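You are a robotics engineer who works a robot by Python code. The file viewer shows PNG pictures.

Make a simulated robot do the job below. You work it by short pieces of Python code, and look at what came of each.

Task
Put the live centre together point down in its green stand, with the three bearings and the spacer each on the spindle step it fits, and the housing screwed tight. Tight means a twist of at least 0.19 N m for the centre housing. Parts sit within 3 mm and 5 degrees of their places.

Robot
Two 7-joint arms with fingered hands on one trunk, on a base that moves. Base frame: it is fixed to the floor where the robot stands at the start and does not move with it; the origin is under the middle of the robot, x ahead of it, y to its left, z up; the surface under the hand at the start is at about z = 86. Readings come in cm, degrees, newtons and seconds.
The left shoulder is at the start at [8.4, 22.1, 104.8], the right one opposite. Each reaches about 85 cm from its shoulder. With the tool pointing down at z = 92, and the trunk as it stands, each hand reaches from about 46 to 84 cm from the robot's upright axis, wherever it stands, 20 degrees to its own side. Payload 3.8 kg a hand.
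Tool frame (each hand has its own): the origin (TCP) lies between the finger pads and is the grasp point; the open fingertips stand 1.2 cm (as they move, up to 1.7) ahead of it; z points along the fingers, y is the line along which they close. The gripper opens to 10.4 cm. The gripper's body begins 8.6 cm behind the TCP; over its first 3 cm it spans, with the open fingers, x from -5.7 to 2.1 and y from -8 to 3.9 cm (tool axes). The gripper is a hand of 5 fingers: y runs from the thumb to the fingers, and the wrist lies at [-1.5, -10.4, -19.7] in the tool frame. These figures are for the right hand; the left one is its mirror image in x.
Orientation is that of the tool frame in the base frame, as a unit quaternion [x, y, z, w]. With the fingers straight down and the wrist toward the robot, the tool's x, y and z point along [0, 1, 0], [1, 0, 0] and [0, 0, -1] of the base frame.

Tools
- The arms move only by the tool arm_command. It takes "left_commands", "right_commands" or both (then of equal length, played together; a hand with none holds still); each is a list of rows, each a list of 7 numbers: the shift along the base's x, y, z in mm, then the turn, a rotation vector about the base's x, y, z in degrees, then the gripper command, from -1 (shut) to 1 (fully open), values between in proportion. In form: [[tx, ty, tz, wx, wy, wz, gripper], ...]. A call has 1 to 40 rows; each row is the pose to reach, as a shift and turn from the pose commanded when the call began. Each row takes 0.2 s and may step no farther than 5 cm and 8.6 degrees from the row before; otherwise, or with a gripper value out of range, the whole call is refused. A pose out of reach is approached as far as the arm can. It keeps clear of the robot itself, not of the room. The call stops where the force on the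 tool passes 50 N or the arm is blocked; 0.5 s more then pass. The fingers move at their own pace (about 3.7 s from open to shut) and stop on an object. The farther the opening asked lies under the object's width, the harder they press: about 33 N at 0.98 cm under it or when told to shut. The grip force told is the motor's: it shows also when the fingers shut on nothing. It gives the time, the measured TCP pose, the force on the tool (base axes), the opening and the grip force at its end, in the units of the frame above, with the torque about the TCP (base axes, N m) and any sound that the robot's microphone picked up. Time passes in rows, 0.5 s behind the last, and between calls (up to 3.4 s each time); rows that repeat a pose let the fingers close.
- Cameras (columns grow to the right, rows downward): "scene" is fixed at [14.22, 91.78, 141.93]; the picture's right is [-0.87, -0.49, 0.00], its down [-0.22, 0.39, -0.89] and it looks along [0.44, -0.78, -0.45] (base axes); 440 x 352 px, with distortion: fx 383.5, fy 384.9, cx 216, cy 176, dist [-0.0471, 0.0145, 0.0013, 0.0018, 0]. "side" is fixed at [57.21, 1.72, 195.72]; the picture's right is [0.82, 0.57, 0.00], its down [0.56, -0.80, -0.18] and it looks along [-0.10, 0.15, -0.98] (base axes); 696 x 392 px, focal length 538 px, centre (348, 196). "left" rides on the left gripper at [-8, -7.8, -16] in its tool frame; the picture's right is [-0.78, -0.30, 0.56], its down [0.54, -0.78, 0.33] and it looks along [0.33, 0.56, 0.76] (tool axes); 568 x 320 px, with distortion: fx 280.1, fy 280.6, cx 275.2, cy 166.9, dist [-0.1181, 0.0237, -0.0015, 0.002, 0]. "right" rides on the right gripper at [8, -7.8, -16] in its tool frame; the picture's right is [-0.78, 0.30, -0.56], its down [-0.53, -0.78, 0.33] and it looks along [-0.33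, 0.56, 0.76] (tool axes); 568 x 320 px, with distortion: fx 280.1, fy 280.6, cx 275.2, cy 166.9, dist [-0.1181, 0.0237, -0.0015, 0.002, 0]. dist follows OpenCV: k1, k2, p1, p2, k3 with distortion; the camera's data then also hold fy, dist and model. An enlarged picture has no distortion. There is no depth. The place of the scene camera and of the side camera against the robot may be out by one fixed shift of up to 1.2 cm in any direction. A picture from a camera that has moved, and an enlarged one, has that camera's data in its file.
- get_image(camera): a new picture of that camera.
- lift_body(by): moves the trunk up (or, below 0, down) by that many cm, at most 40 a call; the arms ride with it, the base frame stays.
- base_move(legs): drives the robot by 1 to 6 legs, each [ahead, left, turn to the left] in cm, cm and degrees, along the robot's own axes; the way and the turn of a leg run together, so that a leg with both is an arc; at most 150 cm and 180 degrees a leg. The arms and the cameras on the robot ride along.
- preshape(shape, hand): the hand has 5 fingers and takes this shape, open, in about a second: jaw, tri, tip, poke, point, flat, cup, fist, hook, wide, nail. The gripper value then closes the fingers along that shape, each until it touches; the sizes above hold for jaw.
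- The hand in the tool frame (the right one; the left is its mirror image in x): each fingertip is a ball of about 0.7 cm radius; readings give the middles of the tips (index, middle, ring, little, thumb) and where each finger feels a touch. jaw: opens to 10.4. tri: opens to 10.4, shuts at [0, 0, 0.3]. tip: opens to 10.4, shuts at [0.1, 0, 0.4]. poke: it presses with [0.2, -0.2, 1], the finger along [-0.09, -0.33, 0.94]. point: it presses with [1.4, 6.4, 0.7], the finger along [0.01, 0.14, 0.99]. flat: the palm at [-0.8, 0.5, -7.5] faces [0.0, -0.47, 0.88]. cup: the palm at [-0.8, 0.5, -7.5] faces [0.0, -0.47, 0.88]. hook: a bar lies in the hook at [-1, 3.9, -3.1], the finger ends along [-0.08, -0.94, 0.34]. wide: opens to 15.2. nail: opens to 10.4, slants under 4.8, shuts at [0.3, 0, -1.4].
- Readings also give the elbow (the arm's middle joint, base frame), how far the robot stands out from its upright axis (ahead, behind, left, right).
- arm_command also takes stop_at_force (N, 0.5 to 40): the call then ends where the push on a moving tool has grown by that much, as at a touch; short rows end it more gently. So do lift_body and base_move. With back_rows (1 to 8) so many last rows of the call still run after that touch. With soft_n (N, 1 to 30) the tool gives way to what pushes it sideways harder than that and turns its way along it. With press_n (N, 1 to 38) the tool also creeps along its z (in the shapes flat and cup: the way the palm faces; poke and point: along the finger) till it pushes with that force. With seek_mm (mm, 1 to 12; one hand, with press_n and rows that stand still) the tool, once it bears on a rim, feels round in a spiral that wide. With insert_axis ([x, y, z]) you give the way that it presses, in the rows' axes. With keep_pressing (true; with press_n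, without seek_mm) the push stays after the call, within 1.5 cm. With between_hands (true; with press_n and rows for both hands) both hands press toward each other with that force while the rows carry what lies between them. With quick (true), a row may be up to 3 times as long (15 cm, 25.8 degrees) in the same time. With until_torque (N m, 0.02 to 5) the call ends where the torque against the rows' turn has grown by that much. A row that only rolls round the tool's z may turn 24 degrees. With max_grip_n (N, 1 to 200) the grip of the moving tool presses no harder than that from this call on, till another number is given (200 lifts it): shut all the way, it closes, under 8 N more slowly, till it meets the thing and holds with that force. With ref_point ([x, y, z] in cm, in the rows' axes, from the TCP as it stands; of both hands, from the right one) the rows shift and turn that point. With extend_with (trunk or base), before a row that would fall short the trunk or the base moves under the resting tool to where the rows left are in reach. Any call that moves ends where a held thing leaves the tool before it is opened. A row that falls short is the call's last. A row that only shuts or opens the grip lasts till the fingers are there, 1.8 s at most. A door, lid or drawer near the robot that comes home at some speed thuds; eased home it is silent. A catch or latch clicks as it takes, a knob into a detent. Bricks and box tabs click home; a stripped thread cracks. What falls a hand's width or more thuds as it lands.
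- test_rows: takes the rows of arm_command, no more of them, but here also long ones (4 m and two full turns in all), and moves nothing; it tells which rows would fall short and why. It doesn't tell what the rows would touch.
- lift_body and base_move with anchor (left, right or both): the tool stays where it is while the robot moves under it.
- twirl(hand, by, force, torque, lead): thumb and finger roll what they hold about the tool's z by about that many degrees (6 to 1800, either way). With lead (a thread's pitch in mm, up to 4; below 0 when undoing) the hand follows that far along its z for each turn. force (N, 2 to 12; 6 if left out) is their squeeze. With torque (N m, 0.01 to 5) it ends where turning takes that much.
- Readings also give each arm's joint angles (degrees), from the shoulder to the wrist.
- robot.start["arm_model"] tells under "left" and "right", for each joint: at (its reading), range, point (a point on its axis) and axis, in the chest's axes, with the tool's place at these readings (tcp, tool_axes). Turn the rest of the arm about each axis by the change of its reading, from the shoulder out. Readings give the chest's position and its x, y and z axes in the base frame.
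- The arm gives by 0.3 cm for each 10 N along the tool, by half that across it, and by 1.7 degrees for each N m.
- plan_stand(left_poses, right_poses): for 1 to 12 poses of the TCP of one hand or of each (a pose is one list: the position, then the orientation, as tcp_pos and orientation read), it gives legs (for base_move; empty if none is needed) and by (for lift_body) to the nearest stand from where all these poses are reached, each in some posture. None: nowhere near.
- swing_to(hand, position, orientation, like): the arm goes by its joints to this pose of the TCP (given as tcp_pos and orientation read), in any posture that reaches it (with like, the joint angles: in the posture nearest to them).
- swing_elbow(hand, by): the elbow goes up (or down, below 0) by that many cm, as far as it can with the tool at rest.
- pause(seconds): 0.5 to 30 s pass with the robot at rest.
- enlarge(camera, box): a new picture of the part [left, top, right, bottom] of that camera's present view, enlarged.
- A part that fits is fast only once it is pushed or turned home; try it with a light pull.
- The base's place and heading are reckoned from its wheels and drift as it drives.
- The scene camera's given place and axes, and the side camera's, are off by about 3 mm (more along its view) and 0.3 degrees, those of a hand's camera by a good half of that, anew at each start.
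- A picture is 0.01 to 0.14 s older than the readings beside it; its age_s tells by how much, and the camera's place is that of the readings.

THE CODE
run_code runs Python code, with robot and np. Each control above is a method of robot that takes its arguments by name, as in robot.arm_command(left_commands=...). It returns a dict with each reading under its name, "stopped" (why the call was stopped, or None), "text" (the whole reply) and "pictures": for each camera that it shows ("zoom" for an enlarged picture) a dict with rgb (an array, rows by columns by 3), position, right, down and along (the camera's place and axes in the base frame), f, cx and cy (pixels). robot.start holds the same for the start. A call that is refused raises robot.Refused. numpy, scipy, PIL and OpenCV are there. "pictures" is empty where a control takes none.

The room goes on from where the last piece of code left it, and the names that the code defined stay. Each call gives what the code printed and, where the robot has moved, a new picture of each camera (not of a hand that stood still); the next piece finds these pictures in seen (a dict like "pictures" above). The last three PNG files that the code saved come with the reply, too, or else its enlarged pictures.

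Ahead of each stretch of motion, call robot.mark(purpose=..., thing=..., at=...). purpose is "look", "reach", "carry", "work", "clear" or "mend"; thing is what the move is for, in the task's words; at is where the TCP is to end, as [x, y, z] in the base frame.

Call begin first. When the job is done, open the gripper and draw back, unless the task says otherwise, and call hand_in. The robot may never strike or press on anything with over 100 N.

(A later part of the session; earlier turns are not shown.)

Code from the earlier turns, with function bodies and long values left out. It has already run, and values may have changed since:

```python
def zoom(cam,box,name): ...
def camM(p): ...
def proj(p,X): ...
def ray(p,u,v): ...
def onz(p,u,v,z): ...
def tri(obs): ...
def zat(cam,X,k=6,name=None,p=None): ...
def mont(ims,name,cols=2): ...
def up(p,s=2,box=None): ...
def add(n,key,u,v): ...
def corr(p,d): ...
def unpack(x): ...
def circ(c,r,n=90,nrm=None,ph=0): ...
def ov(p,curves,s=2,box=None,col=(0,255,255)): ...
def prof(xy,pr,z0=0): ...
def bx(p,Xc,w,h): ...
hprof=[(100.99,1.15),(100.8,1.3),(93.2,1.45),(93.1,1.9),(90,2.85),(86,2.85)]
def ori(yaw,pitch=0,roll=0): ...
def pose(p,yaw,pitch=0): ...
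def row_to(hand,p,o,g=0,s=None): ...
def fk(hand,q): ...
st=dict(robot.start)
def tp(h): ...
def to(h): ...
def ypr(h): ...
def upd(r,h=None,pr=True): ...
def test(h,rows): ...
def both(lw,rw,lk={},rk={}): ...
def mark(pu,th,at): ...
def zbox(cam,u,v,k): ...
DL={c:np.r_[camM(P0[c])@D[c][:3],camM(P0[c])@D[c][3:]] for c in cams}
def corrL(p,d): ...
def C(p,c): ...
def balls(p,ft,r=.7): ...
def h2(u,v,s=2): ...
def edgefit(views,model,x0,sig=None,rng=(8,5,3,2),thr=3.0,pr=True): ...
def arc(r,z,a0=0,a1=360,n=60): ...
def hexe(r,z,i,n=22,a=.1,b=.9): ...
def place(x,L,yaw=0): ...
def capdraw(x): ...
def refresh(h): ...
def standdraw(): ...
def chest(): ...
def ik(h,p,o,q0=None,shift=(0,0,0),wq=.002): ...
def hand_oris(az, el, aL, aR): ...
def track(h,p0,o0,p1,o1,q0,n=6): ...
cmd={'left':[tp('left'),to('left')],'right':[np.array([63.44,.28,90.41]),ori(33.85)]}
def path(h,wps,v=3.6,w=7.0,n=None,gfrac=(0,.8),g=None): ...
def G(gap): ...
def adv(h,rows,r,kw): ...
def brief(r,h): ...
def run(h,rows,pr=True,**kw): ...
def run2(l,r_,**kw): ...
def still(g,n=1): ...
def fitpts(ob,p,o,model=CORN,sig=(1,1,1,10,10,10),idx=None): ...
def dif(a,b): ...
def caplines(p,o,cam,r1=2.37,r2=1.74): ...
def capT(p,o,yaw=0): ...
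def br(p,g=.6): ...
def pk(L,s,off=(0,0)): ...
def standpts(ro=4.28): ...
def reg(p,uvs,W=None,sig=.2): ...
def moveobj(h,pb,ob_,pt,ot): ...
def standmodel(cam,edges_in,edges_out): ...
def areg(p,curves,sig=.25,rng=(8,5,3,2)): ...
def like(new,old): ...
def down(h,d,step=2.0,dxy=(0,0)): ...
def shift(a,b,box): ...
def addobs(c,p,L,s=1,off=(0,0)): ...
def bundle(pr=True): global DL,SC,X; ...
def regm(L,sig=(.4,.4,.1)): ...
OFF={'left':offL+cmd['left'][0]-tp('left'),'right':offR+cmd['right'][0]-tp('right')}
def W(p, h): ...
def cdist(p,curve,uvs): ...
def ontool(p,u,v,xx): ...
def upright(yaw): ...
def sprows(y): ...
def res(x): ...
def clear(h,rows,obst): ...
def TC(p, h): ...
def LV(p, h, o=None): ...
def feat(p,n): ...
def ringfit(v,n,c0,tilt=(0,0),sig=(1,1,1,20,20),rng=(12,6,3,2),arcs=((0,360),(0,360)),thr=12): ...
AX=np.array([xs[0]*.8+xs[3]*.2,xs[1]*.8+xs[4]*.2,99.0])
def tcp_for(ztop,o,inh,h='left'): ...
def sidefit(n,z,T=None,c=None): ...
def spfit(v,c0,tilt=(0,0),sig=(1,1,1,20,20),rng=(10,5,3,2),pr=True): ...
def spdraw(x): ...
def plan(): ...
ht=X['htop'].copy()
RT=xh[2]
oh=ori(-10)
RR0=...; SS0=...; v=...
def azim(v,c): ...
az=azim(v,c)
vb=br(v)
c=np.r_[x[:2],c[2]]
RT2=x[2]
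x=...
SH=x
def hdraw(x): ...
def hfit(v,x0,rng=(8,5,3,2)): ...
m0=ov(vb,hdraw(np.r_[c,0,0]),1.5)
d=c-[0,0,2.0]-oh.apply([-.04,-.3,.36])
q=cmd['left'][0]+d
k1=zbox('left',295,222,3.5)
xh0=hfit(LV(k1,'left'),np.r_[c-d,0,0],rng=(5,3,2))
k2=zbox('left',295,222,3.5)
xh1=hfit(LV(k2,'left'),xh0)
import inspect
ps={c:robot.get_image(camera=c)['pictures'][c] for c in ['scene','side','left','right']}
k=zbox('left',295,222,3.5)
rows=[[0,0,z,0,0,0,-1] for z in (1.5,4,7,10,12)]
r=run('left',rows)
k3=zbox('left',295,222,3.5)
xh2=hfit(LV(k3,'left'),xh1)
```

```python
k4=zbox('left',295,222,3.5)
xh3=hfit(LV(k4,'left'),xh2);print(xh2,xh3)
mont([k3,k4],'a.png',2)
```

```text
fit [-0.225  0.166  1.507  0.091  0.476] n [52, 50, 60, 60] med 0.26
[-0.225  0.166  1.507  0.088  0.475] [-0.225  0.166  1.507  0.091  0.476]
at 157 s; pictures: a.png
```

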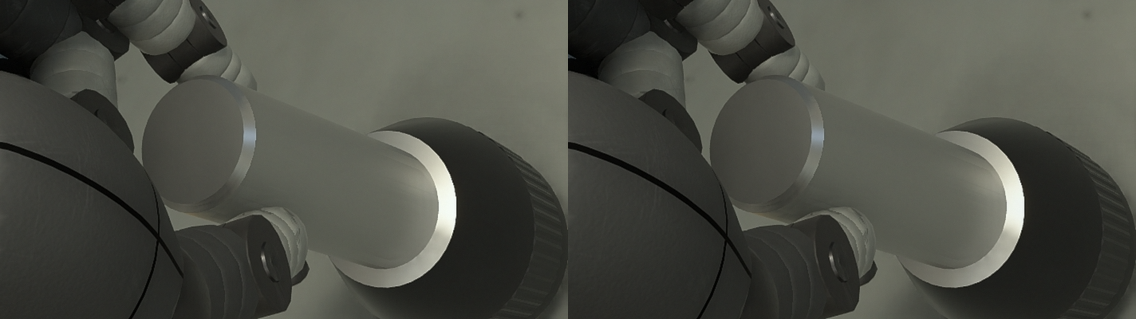

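```python
rows=path('left',[([60.3,22.5,101.2],None)],v=1.7)
if test('left',rows):
    r=run('left',rows)
    k5=zbox('left',295,222,3.5)
    xh4=hfit(LV(k5,'left'),xh3);print(xh3,xh4)
    mont([ov(LV(k4,'left'),hdraw(xh3),1),ov(LV(k5,'left'),hdraw(xh4),1)],'a.png',2)
```

```text
13 every row is in reach
left t 159.8 ypr [-9.729 -0.06   0.249] cmd [ 60.3  22.5 101.2]
   tcp_pos [60.19, 22.37, 101.14]
   wrist_force [0.2, 0.2, -9.9]
   ft_torque [0.02, 0.0, -0.02]
   finger_gap 1.69
   gripper_force 24.4
   fingertips [[0.01, 1.58, 0.42], [0.85, -0.18, -5.88], [2.51, -0.51, -6.49], [3.69, -0.63, -7.01], [0.13, -1.88, 0.32]]
   touch [[-0.01, 1.34, 0.36], None, None, None, [0.01, -1.49, 0.26]]
   joint angles [-26.7, 100.8, 70.7, 126.0, 90.8, -78.1, 38.3]
fit [-0.245  0.121  1.497  0.215  0.258] n [54, 50, 59, 60] med 0.25
[-0.225  0.166  1.507  0.091  0.476] [-0.245  0.121  1.497  0.215  0.258]
at 160 s; pictures: scene, left, side, a.png
```

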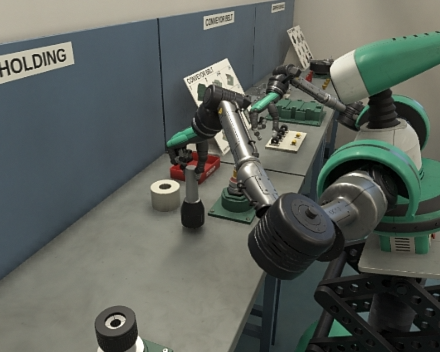

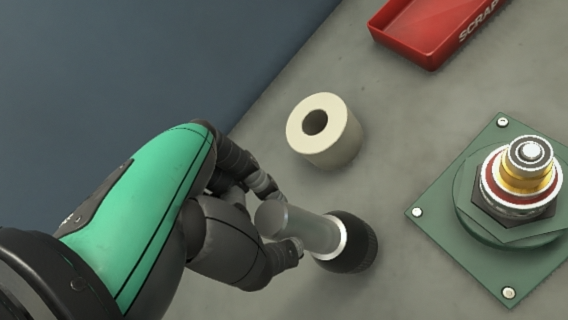

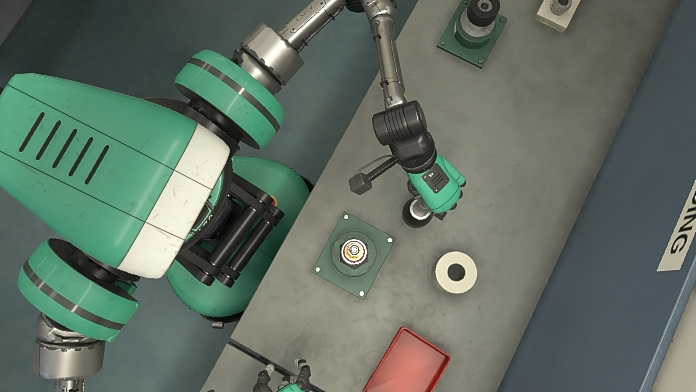

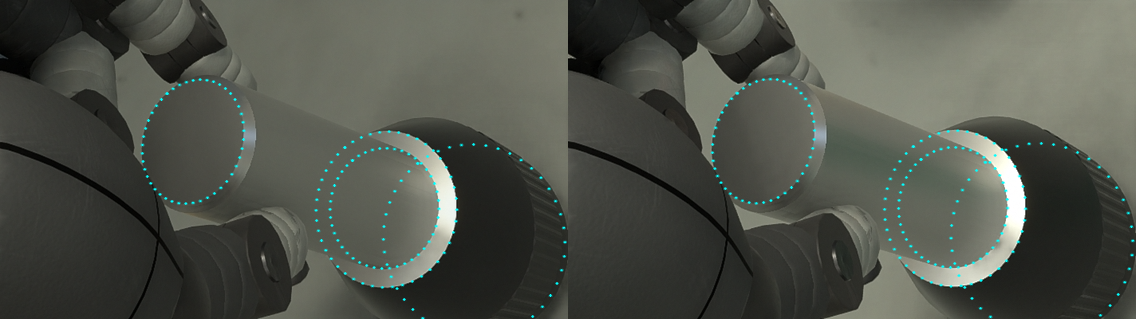

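```python
pl=robot.get_image(camera='left')['pictures']['left']
zs=zbox('left',500,180,2.5)
v=LV(zs,'left')
rel=AX-cmd['left'][0]-OFF['left']
print('expected rel',rel)
curves=[circ(rel+[0,0,-0.3],1.1),circ(rel+[0,0,94.72-99],2.35),circ(rel+[0,0,95.72-99],1.75),circ(rel,0.4)]
mont([ov(v,curves,2)],'a.png',1)
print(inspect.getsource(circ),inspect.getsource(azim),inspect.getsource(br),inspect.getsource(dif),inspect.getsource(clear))
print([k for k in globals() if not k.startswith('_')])
```

```text
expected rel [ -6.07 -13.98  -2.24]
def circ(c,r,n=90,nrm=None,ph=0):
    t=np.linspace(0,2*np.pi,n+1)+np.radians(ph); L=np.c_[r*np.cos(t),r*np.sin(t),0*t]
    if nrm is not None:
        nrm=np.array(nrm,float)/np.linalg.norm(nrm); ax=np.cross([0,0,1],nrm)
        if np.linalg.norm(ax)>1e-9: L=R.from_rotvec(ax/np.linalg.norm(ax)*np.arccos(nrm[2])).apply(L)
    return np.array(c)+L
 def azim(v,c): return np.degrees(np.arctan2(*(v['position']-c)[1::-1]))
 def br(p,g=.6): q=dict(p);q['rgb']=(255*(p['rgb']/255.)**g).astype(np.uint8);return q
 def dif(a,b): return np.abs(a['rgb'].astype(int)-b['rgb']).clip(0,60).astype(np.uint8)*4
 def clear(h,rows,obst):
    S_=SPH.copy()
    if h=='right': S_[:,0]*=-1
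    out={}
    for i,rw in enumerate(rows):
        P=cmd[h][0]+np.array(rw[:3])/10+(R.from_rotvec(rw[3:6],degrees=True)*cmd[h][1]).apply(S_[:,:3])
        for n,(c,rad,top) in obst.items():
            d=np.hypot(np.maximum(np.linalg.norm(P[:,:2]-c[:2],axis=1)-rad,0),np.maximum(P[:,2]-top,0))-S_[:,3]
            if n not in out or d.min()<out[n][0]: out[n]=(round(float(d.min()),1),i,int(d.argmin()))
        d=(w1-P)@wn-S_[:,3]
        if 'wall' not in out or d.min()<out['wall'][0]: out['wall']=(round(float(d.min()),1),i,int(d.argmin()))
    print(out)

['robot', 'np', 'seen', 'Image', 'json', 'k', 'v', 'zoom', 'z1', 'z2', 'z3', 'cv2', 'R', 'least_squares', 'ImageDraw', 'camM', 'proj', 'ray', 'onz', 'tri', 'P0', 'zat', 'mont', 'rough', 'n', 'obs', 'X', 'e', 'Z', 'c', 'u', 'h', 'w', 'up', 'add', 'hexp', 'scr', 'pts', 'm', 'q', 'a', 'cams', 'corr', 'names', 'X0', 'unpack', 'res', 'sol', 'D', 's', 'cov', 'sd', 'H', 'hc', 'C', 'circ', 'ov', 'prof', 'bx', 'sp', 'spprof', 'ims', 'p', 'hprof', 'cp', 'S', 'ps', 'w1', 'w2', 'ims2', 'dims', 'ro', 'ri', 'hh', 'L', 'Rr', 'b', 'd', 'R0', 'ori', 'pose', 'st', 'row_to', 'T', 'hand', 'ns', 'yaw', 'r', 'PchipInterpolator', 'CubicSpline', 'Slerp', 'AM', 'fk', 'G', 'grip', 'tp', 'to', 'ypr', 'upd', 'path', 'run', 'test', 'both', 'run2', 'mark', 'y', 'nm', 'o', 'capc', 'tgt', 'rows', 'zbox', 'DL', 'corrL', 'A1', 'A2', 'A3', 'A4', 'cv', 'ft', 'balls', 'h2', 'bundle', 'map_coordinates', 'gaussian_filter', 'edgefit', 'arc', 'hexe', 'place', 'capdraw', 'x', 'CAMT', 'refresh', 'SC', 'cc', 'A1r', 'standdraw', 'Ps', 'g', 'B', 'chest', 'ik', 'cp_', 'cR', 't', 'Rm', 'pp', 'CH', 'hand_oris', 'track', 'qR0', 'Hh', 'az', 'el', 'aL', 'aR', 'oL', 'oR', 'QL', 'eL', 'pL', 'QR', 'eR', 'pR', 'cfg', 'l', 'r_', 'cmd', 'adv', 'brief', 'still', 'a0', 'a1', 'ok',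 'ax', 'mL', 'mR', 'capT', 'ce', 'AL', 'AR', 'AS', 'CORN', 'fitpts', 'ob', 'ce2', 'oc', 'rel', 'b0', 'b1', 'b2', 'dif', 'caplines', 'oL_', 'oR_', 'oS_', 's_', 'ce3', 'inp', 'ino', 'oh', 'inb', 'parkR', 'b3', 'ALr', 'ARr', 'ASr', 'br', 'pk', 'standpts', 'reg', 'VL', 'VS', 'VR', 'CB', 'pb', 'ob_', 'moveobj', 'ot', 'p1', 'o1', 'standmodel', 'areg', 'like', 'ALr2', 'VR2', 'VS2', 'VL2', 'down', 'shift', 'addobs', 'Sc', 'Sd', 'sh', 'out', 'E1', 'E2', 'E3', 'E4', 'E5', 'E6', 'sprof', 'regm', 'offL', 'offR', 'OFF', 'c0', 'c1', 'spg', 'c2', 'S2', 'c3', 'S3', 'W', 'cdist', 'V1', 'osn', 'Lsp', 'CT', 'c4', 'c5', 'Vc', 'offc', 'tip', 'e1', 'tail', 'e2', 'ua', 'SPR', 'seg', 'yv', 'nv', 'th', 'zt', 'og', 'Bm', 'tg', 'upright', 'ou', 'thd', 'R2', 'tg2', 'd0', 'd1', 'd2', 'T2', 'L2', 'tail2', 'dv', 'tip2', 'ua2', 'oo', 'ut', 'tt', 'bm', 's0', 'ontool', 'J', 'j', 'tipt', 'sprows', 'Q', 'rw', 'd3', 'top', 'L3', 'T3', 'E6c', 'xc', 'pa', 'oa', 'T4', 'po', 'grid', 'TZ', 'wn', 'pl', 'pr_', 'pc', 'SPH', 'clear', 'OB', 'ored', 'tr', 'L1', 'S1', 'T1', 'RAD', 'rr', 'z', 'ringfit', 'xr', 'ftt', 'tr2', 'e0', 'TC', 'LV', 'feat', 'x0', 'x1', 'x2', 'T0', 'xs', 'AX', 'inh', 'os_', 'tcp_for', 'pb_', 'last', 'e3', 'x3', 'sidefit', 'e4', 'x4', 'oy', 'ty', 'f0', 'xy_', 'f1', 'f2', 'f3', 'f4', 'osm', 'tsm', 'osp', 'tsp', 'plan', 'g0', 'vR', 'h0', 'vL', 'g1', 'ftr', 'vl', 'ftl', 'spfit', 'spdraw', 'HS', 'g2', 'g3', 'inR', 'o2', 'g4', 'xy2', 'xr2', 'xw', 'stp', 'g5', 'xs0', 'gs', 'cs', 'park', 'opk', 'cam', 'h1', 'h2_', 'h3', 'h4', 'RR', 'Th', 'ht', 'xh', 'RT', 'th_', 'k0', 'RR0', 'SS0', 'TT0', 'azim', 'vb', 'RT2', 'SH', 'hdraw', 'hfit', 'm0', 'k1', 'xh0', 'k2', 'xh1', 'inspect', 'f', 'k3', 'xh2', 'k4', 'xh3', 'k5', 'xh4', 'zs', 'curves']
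at 160 s; pictures: a.png
```

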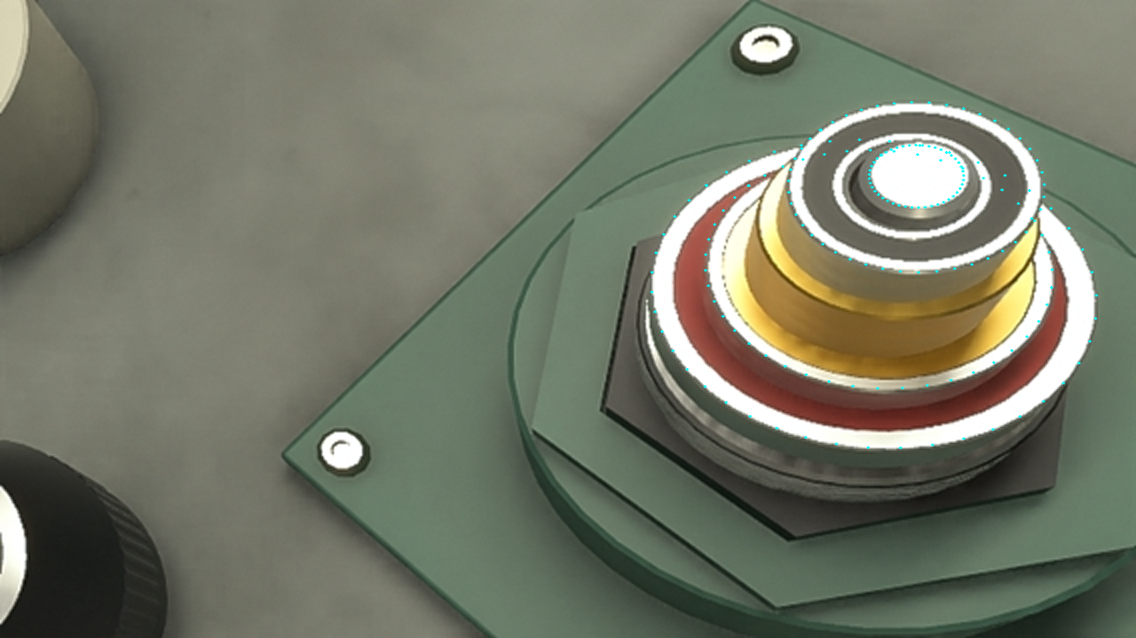

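```python
hb=place(xh4,np.array([[0,0,-15.1]]))[0];print(hb)
txy=np.array([54.25,8.53])-hb[:2]-OFF['left'][:2];print(txy)
rows=path('left',[([58.6,18.2,109.5],None),([56.6,13.4,113.7],None),([txy[0]+.15,txy[1]+.35,113.8],None),([txy[0],txy[1],112.6],None),([txy[0],txy[1],109.0],None)],v=1.15)
print(np.round(np.array(rows)[:,:3]/10+cmd['left'][0]+hb,2))
test('left',rows)
```

```text
[ -0.313   0.178 -13.603]
[54.563  8.372]
[[ 59.94  22.56  87.98]
 [ 59.85  22.31  88.74]
 [ 59.69  21.9   89.84]
 [ 59.51  21.43  90.91]
 [ 59.31  20.93  91.93]
 [ 59.1   20.39  92.91]
 [ 58.87  19.82  93.86]
 [ 58.62  19.21  94.76]
 [ 58.37  18.59  95.62]
 [ 58.1   17.93  96.48]
 [ 57.8   17.2   97.42]
 [ 57.47  16.4   98.34]
 [ 57.11  15.56  99.16]
 [ 56.74  14.67  99.77]
 [ 56.36  13.76 100.08]
 [ 55.94  12.72 100.13]
 [ 55.44  11.48 100.16]
 [ 54.95  10.25 100.18]
 [ 54.56   9.28 100.19]
 [ 54.33   8.73  99.96]
 [ 54.25   8.55  98.68]
 [ 54.25   8.55  97.56]
 [ 54.25   8.55  96.49]
 [ 54.25   8.55  95.76]
 [ 54.25   8.55  95.4 ]]
25 every row is in reach
at 160 s; pictures: scene, side
```

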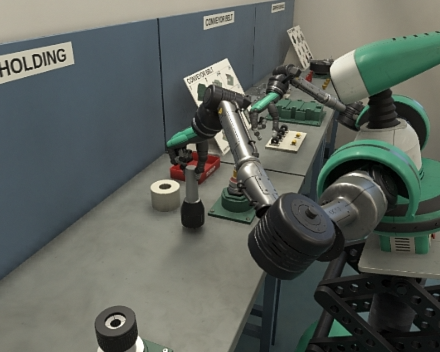

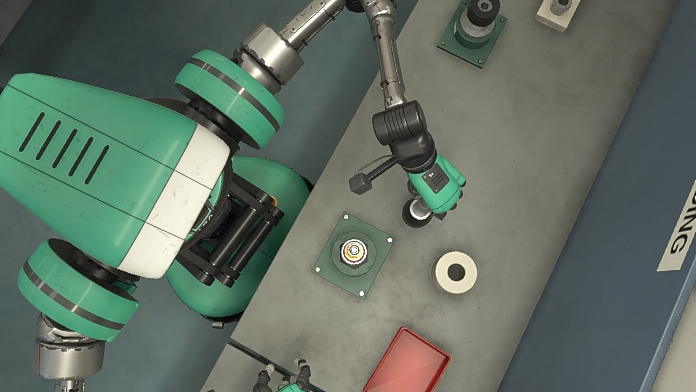

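```python
r=run('left',rows)
k6=zbox('left',295,222,3.5)
xh5=hfit(LV(k6,'left'),xh4);print(xh4,xh5)
RR1=zat('right',AX-[0,0,4],4);SS1=zat('scene',AX-[0,0,4],6)
mont([ov(LV(k6,'left'),hdraw(xh5),1),RR1,SS1,zat('side',AX,6)],'a.png',2)
```

```text
left t 165.1 ypr [-9.73  -0.221  0.263] cmd [ 54.563   8.372 109.   ]
   tcp_pos [54.47, 8.23, 108.87]
   wrist_force [0.2, 0.8, -8.9]
   ft_torque [0.02, -0.05, 0.0]
   finger_gap 1.71
   gripper_force 23.9
   fingertips [[-0.01, 1.73, 0.37], [0.85, -0.18, -5.88], [2.51, -0.51, -6.49], [3.69, -0.63, -7.01], [0.13, -1.88, 0.32]]
   touch [[-0.05, 1.24, 0.39], None, None, None, [0.17, -1.43, 0.33]]
   joint angles [-18.2, 125.6, 79.4, 124.9, 104.5, -82.9, 61.3]
fit [-0.193  0.093  1.479  1.182  0.564] n [55, 53, 54, 60] med 0.24
[-0.245  0.121  1.497  0.215  0.258] [-0.193  0.093  1.479  1.182  0.564]
at 165 s; pictures: scene, left, side, a.png
```

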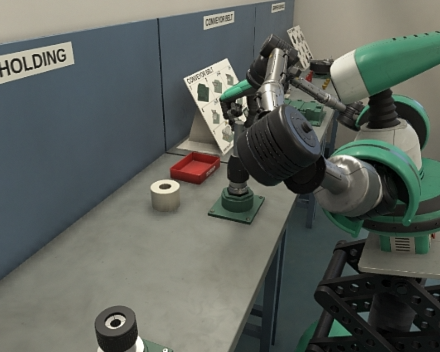

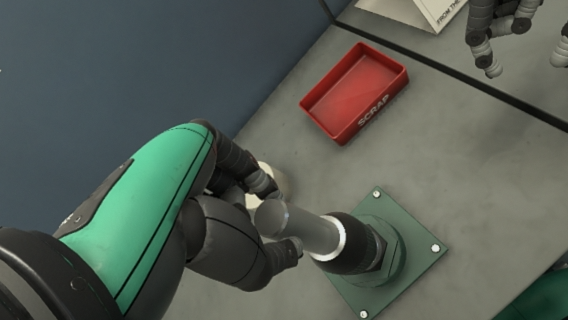

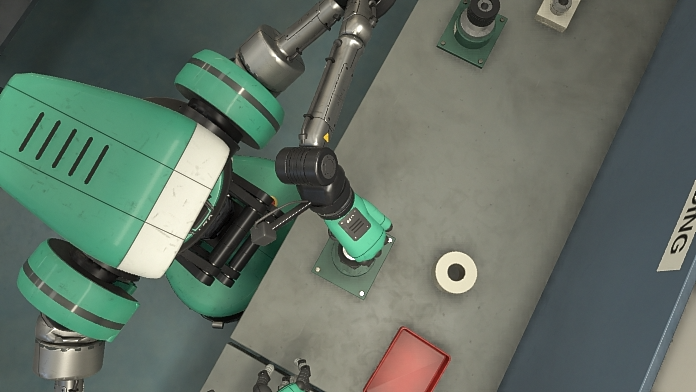

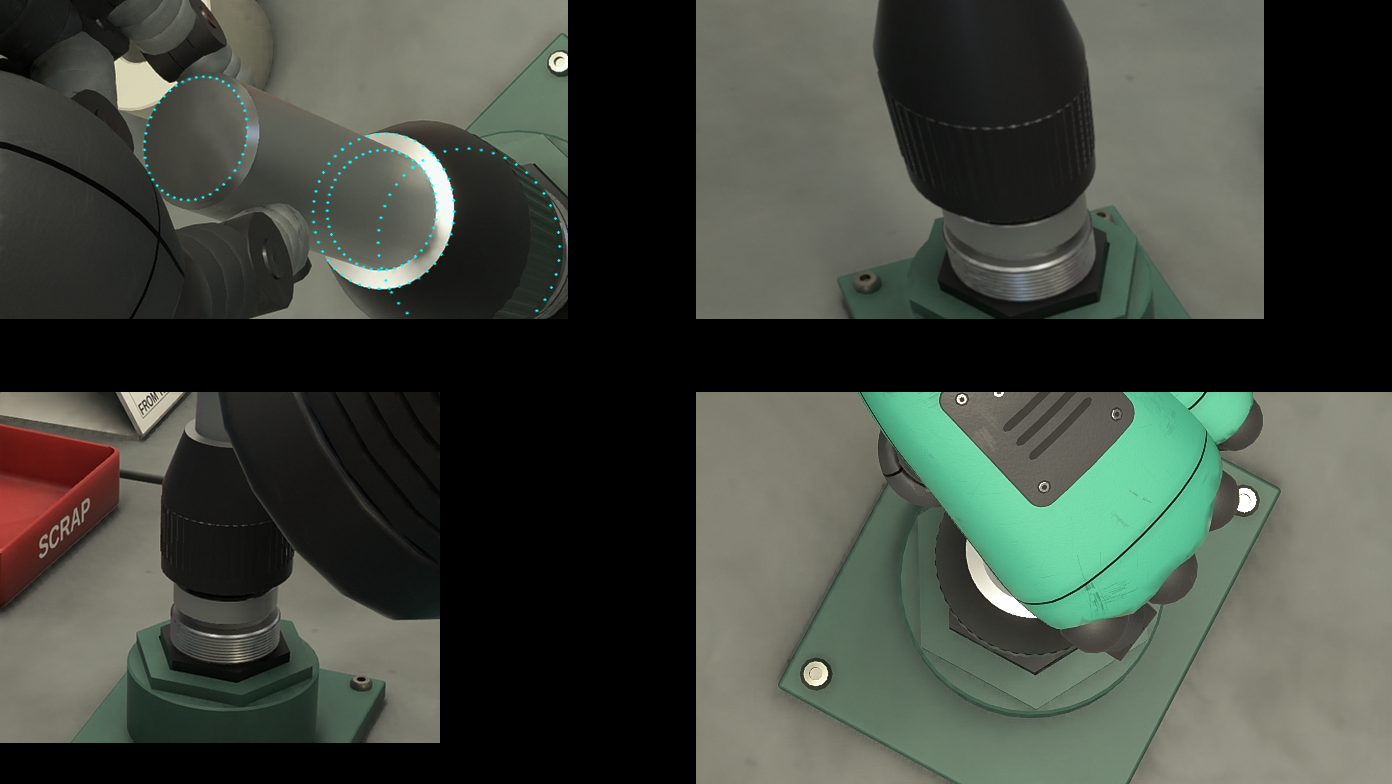

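```python
print(hprof, SH)
Zr=zat('right',[54.25,8.55,96],5);Zs=zat('scene',[54.25,8.55,96],6);Zt=zat('side',[54.25,8.55,96],6);Zl=zbox('left',360,245,4)
print(DL.keys())
mont([up(br(Zr),1.5),up(br(Zs),2,[120,80,340,320]),up(br(Zt),2,[200,100,480,320]),up(br(Zl),1.5)],'a.png',2)
```

```text
[(100.99, 1.15), (100.8, 1.3), (93.2, 1.45), (93.1, 1.9), (90, 2.85), (86, 2.85)] [ 1.551 -8.692  2.008 -8.739]
dict_keys(['side', 'scene', 'left', 'right'])
at 165 s; pictures: a.png
```

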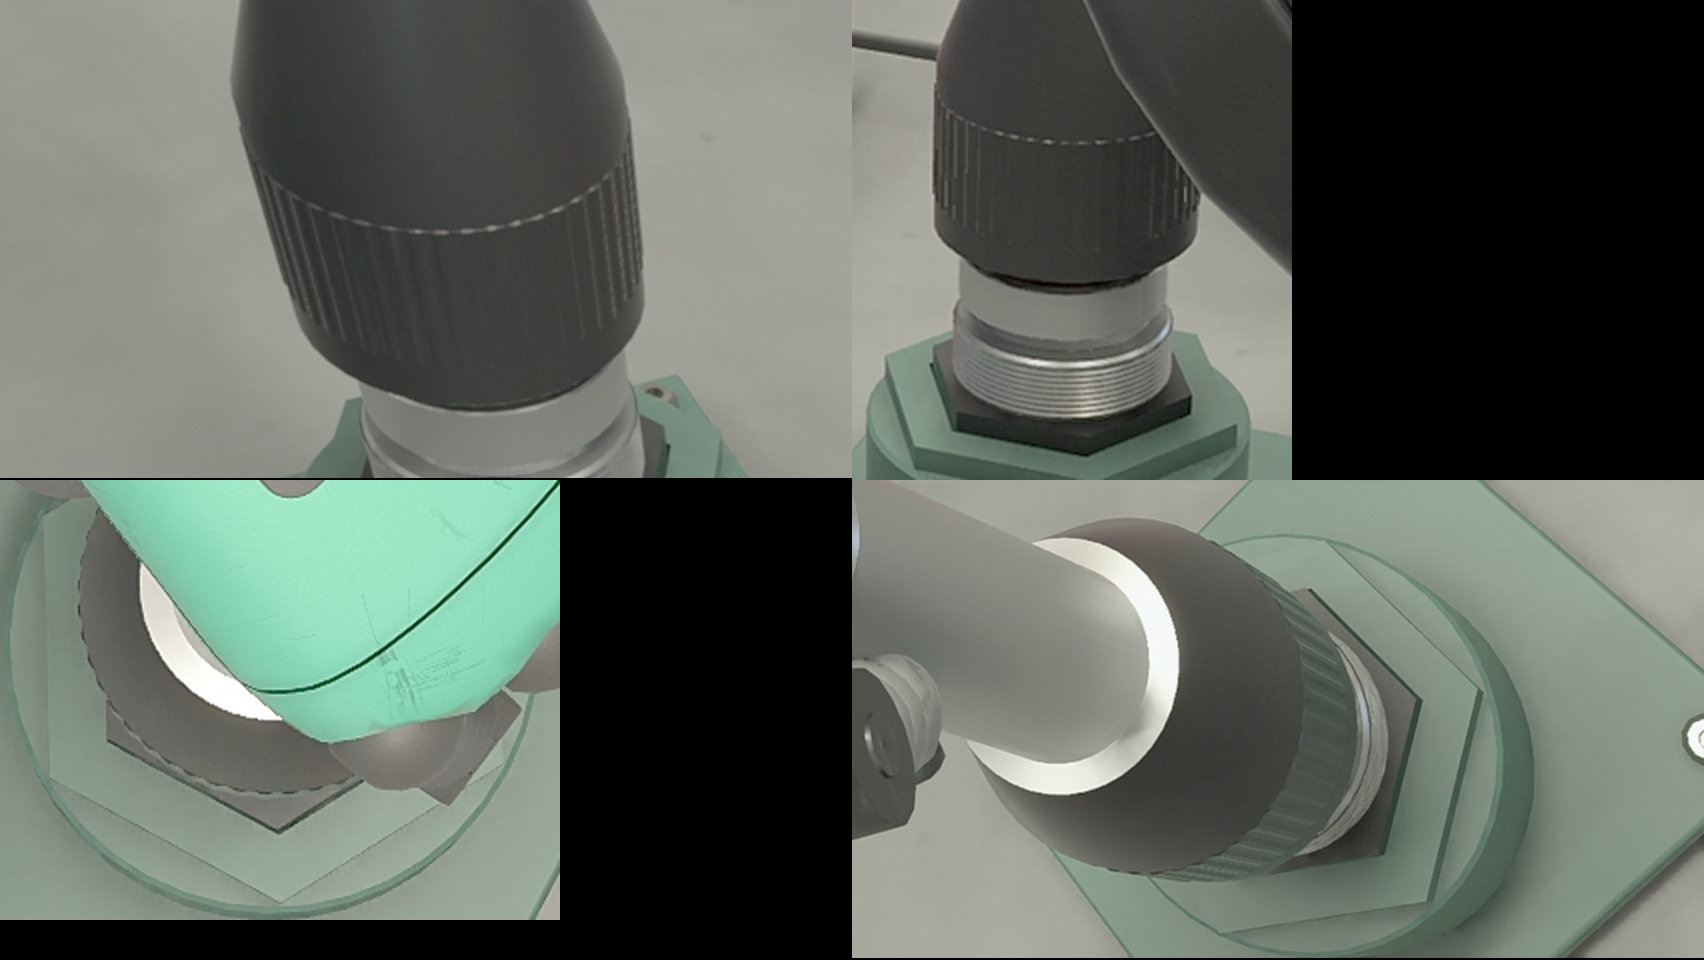

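```python
def sil(v,x,r0,z0,r1,z1,side,n=14):
    az=np.radians(azim(v,x[:3]));d=np.linalg.norm((v['position']-x[:3])[:2]);a=az+side*np.arccos(r0/d)
    t=np.linspace(0,1,n);r=r0+(r1-r0)*t
    return place(x,np.c_[r*np.cos(a),r*np.sin(a),z0+(z1-z0)*t])
VR1=br(C(RR1,'right'));VS1=br(C(SS1,'scene'));VR0=br(C(RR0,'right'));VS0=br(C(SS0,'scene'));VT1=br(C(Zt,'side'))
# per-camera registration on the red bearing and the thread
def regcam(v):
    def mod(y,k):
        x=np.r_[np.array([54.25,8.54,94.72])+y[0]*np.array(v['right'])+y[1]*np.array(v['down']),0,0];az=azim(v,x[:3])
        return [(sil(v,x,2.35,-.2,2.35,-1.0,1),0),(sil(v,x,2.35,-.2,2.35,-1.0,-1),0),(place(x,arc(2.35,-1.2,az-60,az+60)),0),(sil(v,x,1.1,3.0,1.1,3.8,1),0),(sil(v,x,1.1,3.0,1.1,3.8,-1),0),(place(x,arc(1.08,3.98,az+110,az+250)),0)]
    return mod
outs=[];REG={}
for nm,v,y0 in[('right',VR0,[-.35,0]),('scene',VS0,[0,0])]:
    m=regcam(v);y=edgefit([v],m,y0,rng=(5,3,2),thr=1.5);REG[nm]=y[0]*np.array(v['right'])+y[1]*np.array(v['down'])
    outs.append(ov(v,[c for c,_ in m(y,0)],2,[130,20,430,320]))
def RG(p,c):
    q=br(C(p,c));q['position']=q['position']-REG.get(c,0);return q
Vs=[RG(RR1,'right'),RG(SS1,'scene')]
def hmod(x,k):
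    v=Vs[k];az=azim(v,x[:3]);rr=x[5]
    o=[(place(x,arc(rr,0,az-95,az-50)),0),(place(x,arc(rr,0,az+55,az+95)),0),(sil(v,x,rr+.04,.8,rr+.04,3.0,-1),0)]
    o+=[(sil(v,x,rr+.04,.8,rr+.04,3.0 if k==0 else 1.2,1),0)]
    return o
xb=edgefit(Vs,hmod,[54.15,8.7,95.3,1.2,.5,2.9],sig=(1,1,1,.3,.3,.2),rng=(7,4,2),thr=2)
outs+=[ov(Vs[k],[c for c,_ in hmod(xb,k)],2,[130,20,430,320]) for k in range(2)]
outs.append(ov(VT1,[place(xb,circ([0,0,3.4],xb[5]+.04)),place(xb,circ([0,0,15.1-8.739],2.008))],2,[200,60,480,320]))
mont(outs,'a.png',3)
```

```text
fit [-0.219 -0.028] n [4, 0, 25, 5, 0, 18] med 0.71
fit [-0.051 -0.036] n [13, 12, 30, 13, 13, 60] med 0.51
fit [54.22   8.526 95.283  1.013  0.237  2.948] n [0, 36, 0, 9, 60, 60, 14, 13] med 0.04
at 165 s; pictures: a.png
```

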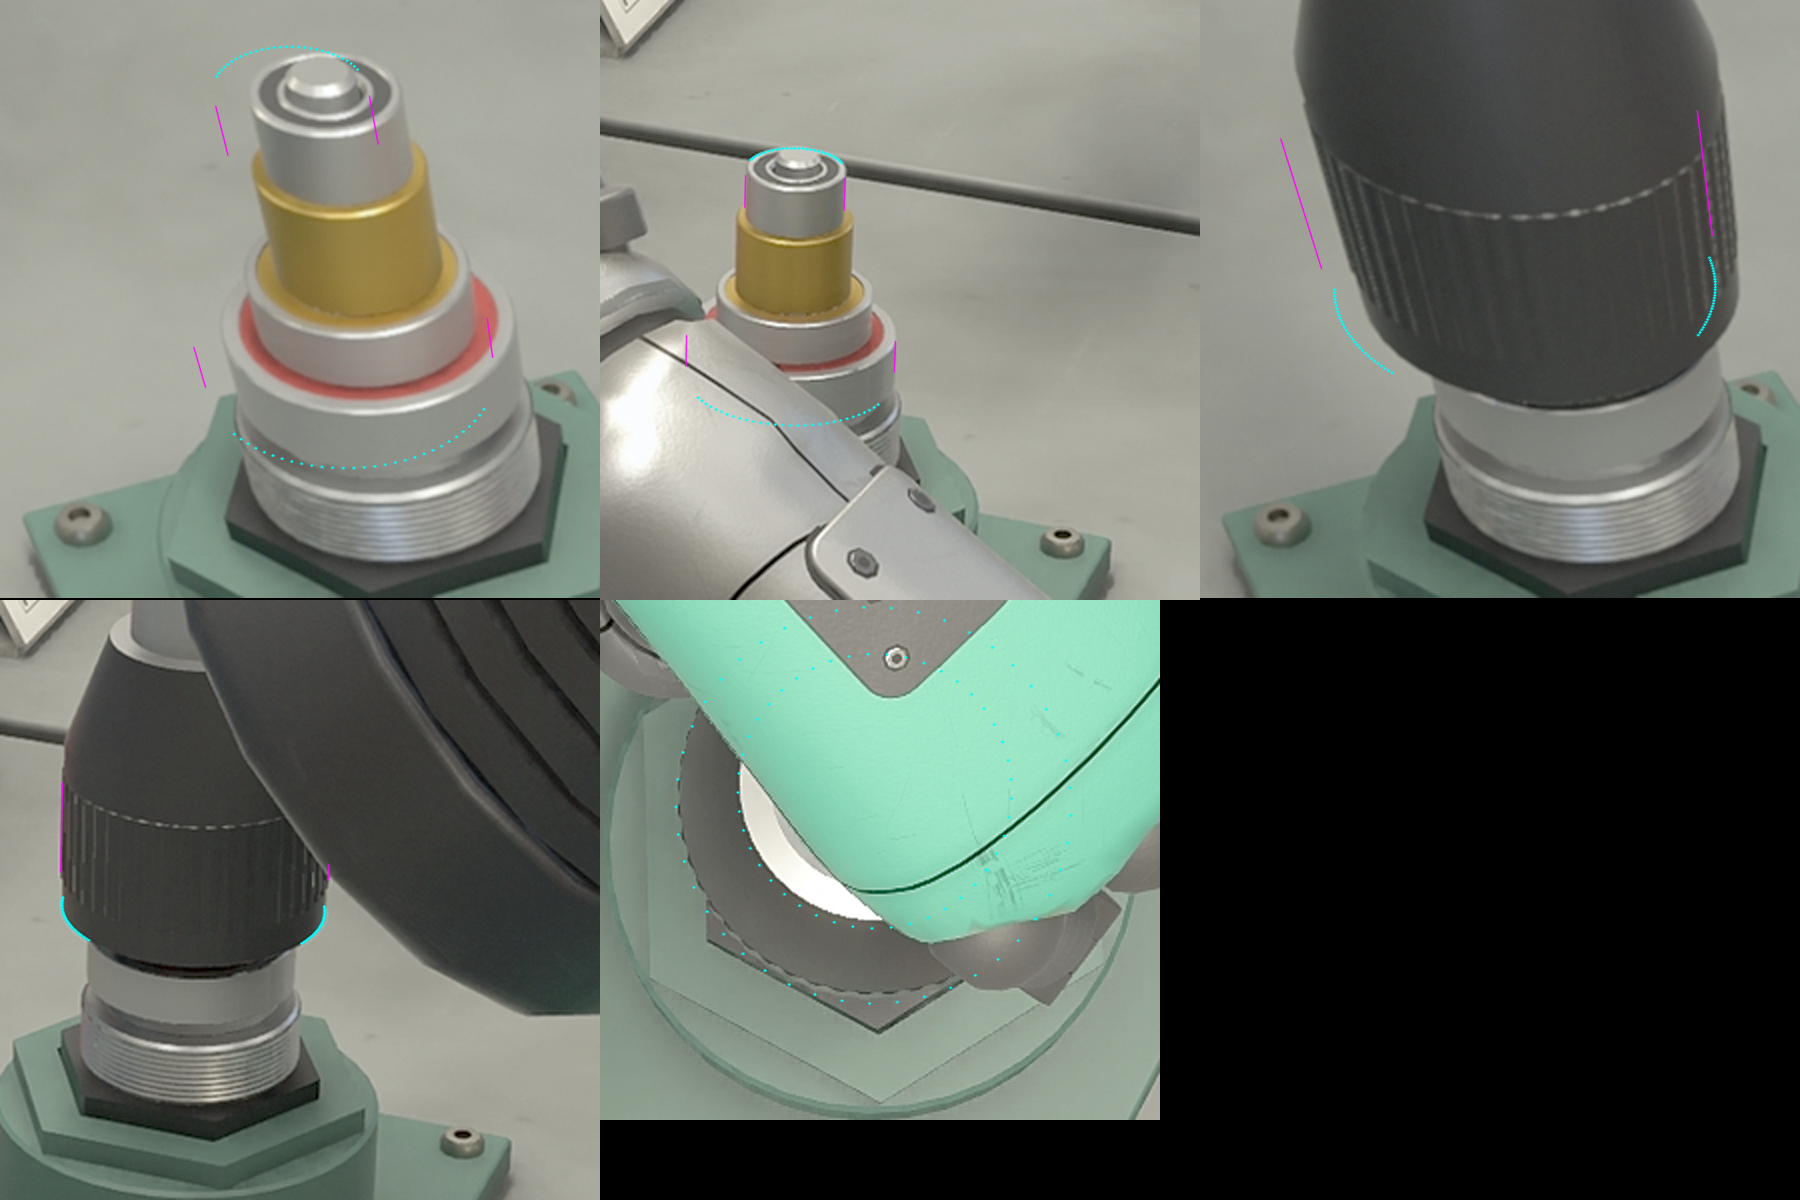

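```python
outs=[];REG={}
m=regcam(VR0);y=edgefit([VR0],m,[.3,.08],rng=(5,3,2),thr=1.5);REG['right']=y[0]*np.array(VR0['right'])+y[1]*np.array(VR0['down'])
outs.append(ov(VR0,[c for c,_ in m(y,0)],2,[130,20,430,320]))
m_=regcam(VS0);m=lambda y,k: m_(y,k)[3:] if k==0 else m_(y,k)[:3]
y=edgefit([VS0,VS1],m,[0,0],rng=(3,2),thr=1.5);REG['scene']=y[0]*np.array(VS0['right'])+y[1]*np.array(VS0['down'])
outs.append(ov(VS1,[c for c,_ in m(y,1)],2,[130,20,430,320]))
Vs=[RG(RR1,'right'),RG(SS1,'scene'),VT1]
def hmod(x,k):
    v=Vs[k];az=azim(v,x[:3]);rr=x[5]
    if k==2: return [(place(x,arc(2.008,15.1-8.739,200,300)),-1)]
    o=[(place(x,arc(rr,0,az-85,az-50,20)),0),(place(x,arc(rr,0,az+55,az+85,20)),0),(sil(v,x,rr+.04,.8,rr+.04,3.0,-1),0)]
    o+=[(sil(v,x,rr+.04,.8,rr+.04,3.0 if k==0 else 1.2,1),0)]
    return o
xb=edgefit(Vs,hmod,[54.1,8.7,95.3,1.2,.5,2.92],sig=(1,1,1,1,1,.2),rng=(7,4,2),thr=2)
outs+=[ov(Vs[k],[c for c,_ in hmod(xb,k)],2,[130,20,430,320]) for k in range(2)]
outs.append(ov(VT1,[place(xb,circ([0,0,3.4],xb[5]+.04)),place(xb,circ([0,0,15.1-8.739],2.008))],2,[200,60,480,320]))
mont(outs,'a.png',3)
print('top',place(xb,np.array([[0,0,15.1]])), 'from hand cam', cmd['left'][0]+xh5[:3], cmd['left'][0]+place(xh5,np.array([[0,0,-15.1]])))
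```

```text
fit [0.321 0.149] n [14, 12, 37, 14, 11, 38] med 0.39
fit [-0.037 -0.054] n [13, 13, 55, 12, 13, 55] med 0.21
fit [54.17   8.746 95.351  2.023  0.292  2.921] n [20, 20, 14, 14, 20, 20, 14, 11, 57] med 0.22
top [[ 54.247   8.213 110.441]] from hand cam [ 54.371   8.465 110.479] [[54.222  8.777 95.383]]
at 165 s; pictures: a.png
```

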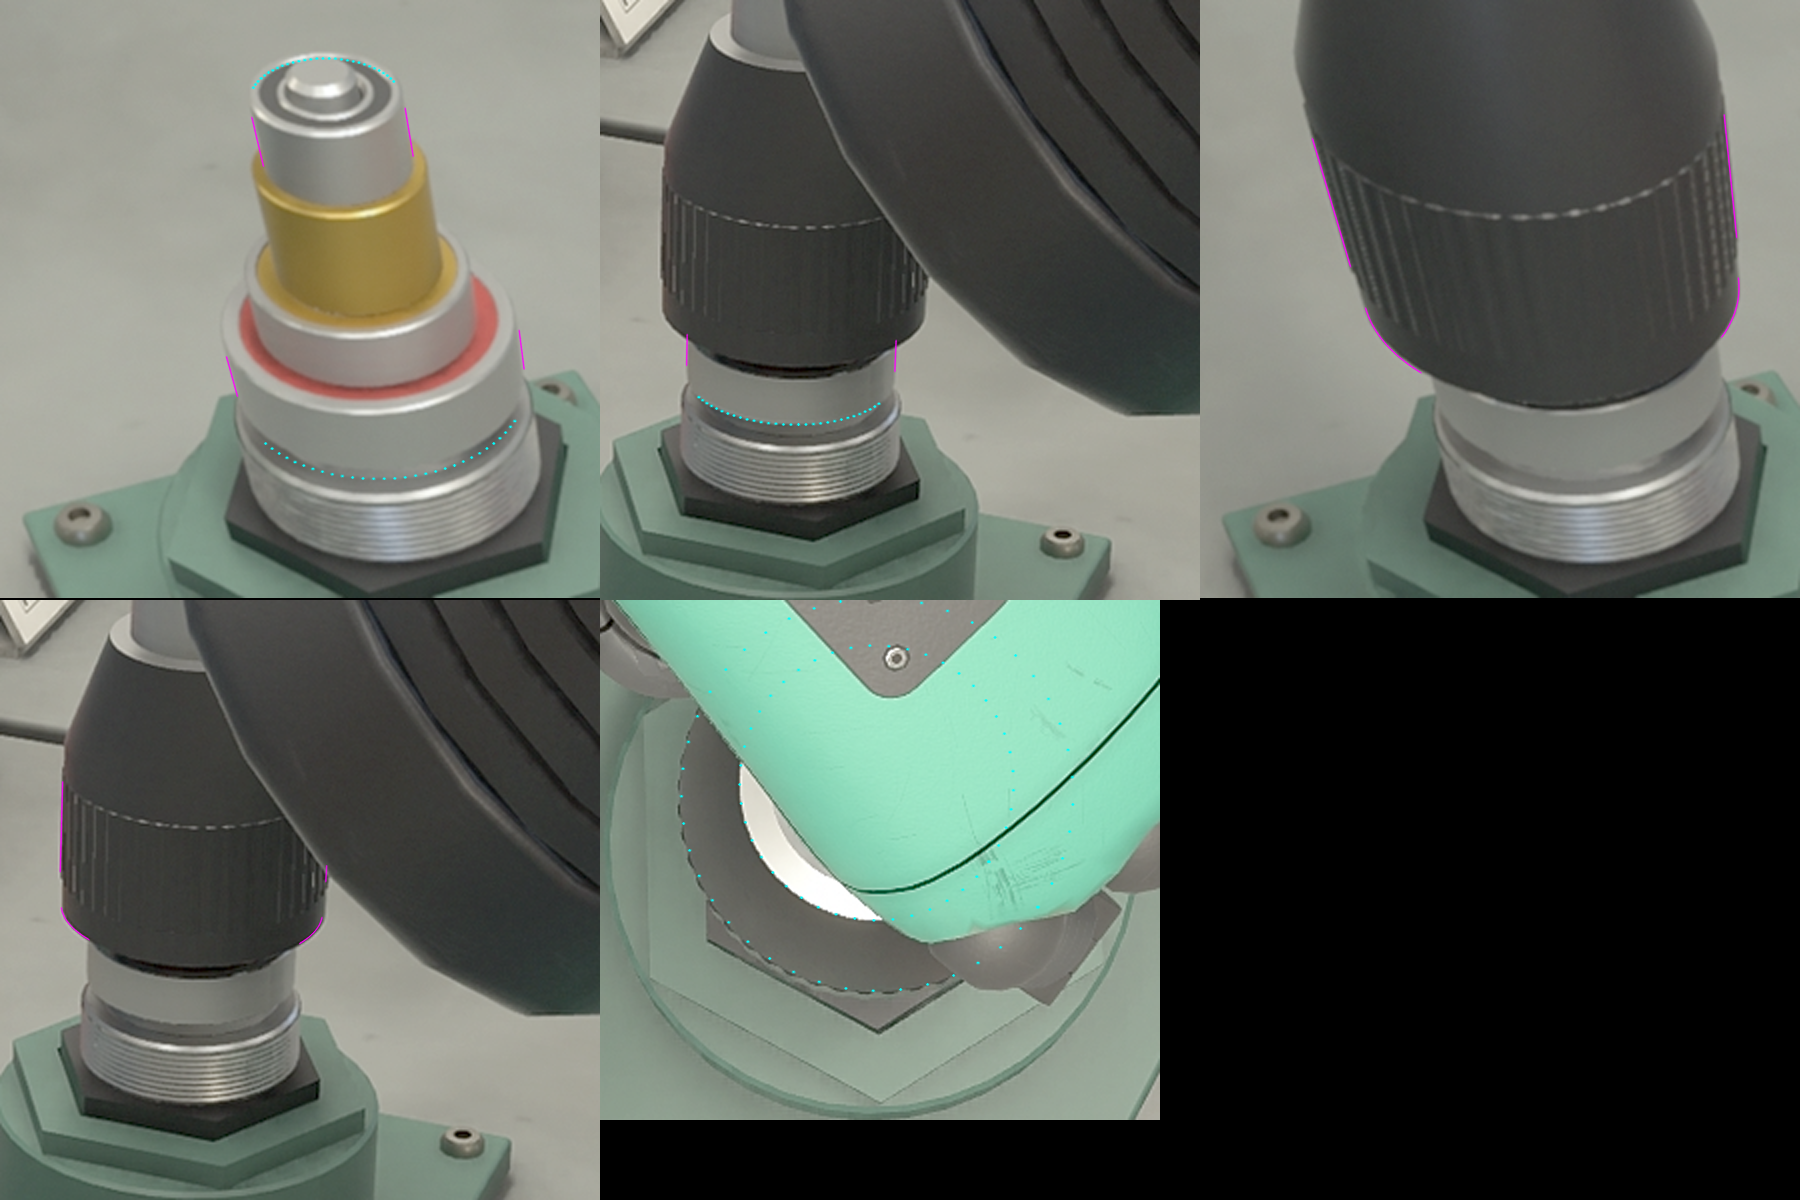

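```python
zs_=[.7,1.6,3,4.5]+list(np.arange(6.5,32.6,2))
rows=[]
for i,z in enumerate(zs_):
    f_=min(1,(i+1)/3)
    rows.append([-.2*f_,1.2*f_,-z,-1.4*f_,-.4*f_,0,-1])
r=run('left',rows,stop_at_force=4)
def look():
    global k7,xh6,RR2,SS2,ZT2,Vs,xb
    k7=zbox('left',295,222,3.5)
    xh6=hfit(LV(k7,'left'),xh4)
    RR2=zat('right',AX-[0,0,4],4);SS2=zat('scene',AX-[0,0,4],6);ZT2=zat('side',[54.25,8.55,96],6)
    Vs=[RG(RR2,'right'),RG(SS2,'scene'),br(C(ZT2,'side'))]
    xb=edgefit(Vs,hmod,[54.25,8.55,cmd['left'][0][2]+xh6[2]-15.1,0,0,2.92],sig=(1,1,1,1,1,.01),rng=(7,4,2),thr=2)
    outs=[ov(Vs[k],[c for c,_ in hmod(xb,k)],2,[130,20,430,320]) for k in range(2)]+[ov(LV(k7,'left'),hdraw(xh6),1)]
    mont(outs,'a.png',3)
look()
```

```text
left t 169.0 ypr [-9.649 -0.654 -1.002] cmd [ 54.543   8.492 105.75 ]
   tcp_pos [54.48, 8.47, 105.78]
   wrist_force [-0.6, 1.0, -7.0]
   ft_torque [-0.02, 0.0, 0.0]
   finger_gap 1.71
   gripper_force 23.8
   fingertips [[-0.01, 1.73, 0.37], [0.85, -0.18, -5.88], [2.51, -0.51, -6.49], [3.69, -0.63, -7.01], [0.13, -1.88, 0.32]]
   touch [[-0.03, 1.31, 0.42], None, None, None, [0.13, -1.39, 0.29]]
   joint angles [-21.1, 122.1, 78.4, 130.5, 100.1, -79.9, 64.2]
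fit [-0.227  0.121  1.481 -0.258  0.148] n [50, 46, 58, 60] med 0.25
fit [54.15   8.673 92.076  0.89   0.355  2.938] n [16, 8, 14, 14, 20, 11, 14, 0, 60] med 0.18
at 169 s; pictures: scene, left, side, a.png
```

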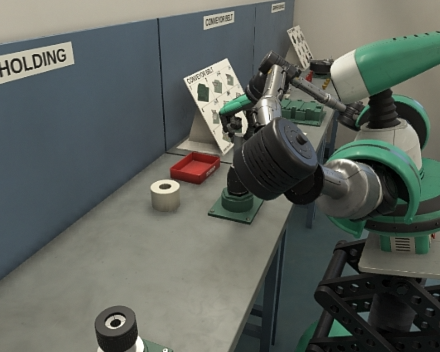

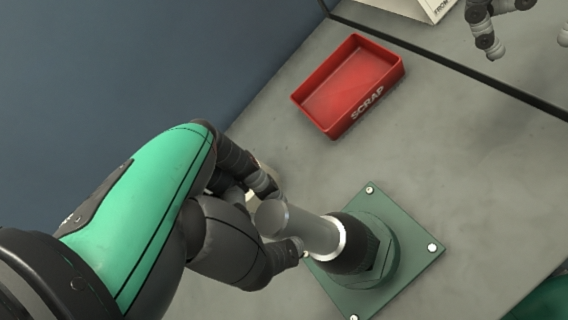

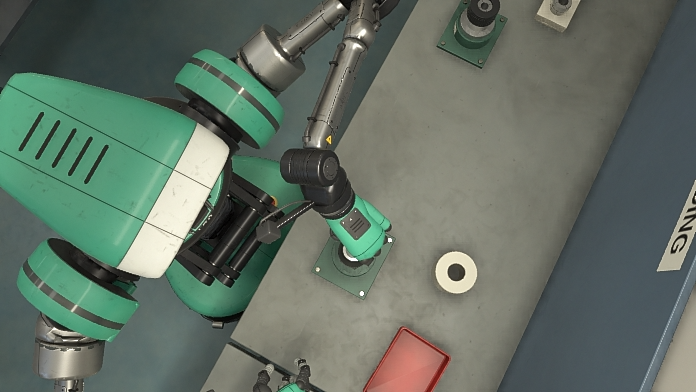

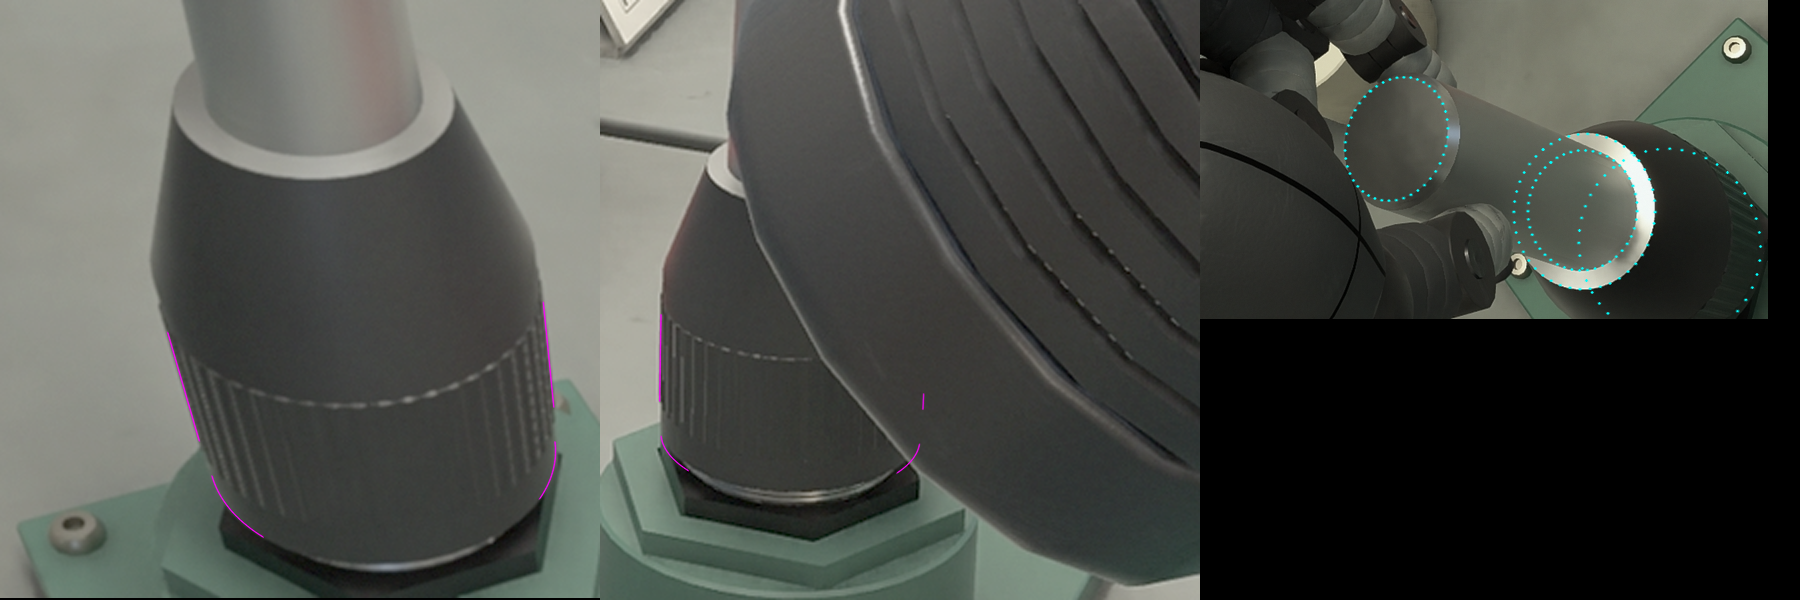

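```python
r=run('left',down('left',5,1.0),stop_at_force=7)
look()
```

```text
left t 170.4 ypr [-9.649 -0.654 -1.002] cmd [ 54.47   8.47 105.77]
   tcp_pos [54.47, 8.47, 105.77]
   wrist_force [0.0, 1.3, -6.4]
   ft_torque [0.0, -0.03, 0.02]
   finger_gap 1.71
   gripper_force 24.3
   fingertips [[-0.01, 1.73, 0.37], [0.85, -0.18, -5.88], [2.51, -0.51, -6.49], [3.69, -0.63, -7.01], [0.13, -1.88, 0.32]]
   touch [[-0.06, 1.35, 0.35], None, None, None, [0.03, -1.42, 0.29]]
   joint angles [-20.9, 122.1, 78.3, 130.5, 100.3, -79.9, 64.2]
  >> stopped in row 4 (left hand): the force on the tool changed by as much as was asked; the commanded pose now lies on the row's line, as far along as the tool got
fit [-0.225  0.114  1.497  0.009 -0.014] n [50, 45, 56, 60] med 0.24
fit [54.148  8.675 92.075  0.899  0.353  2.939] n [14, 7, 14, 14, 20, 10, 14, 0, 60] med 0.17
at 170 s; pictures: scene, side, a.png
```

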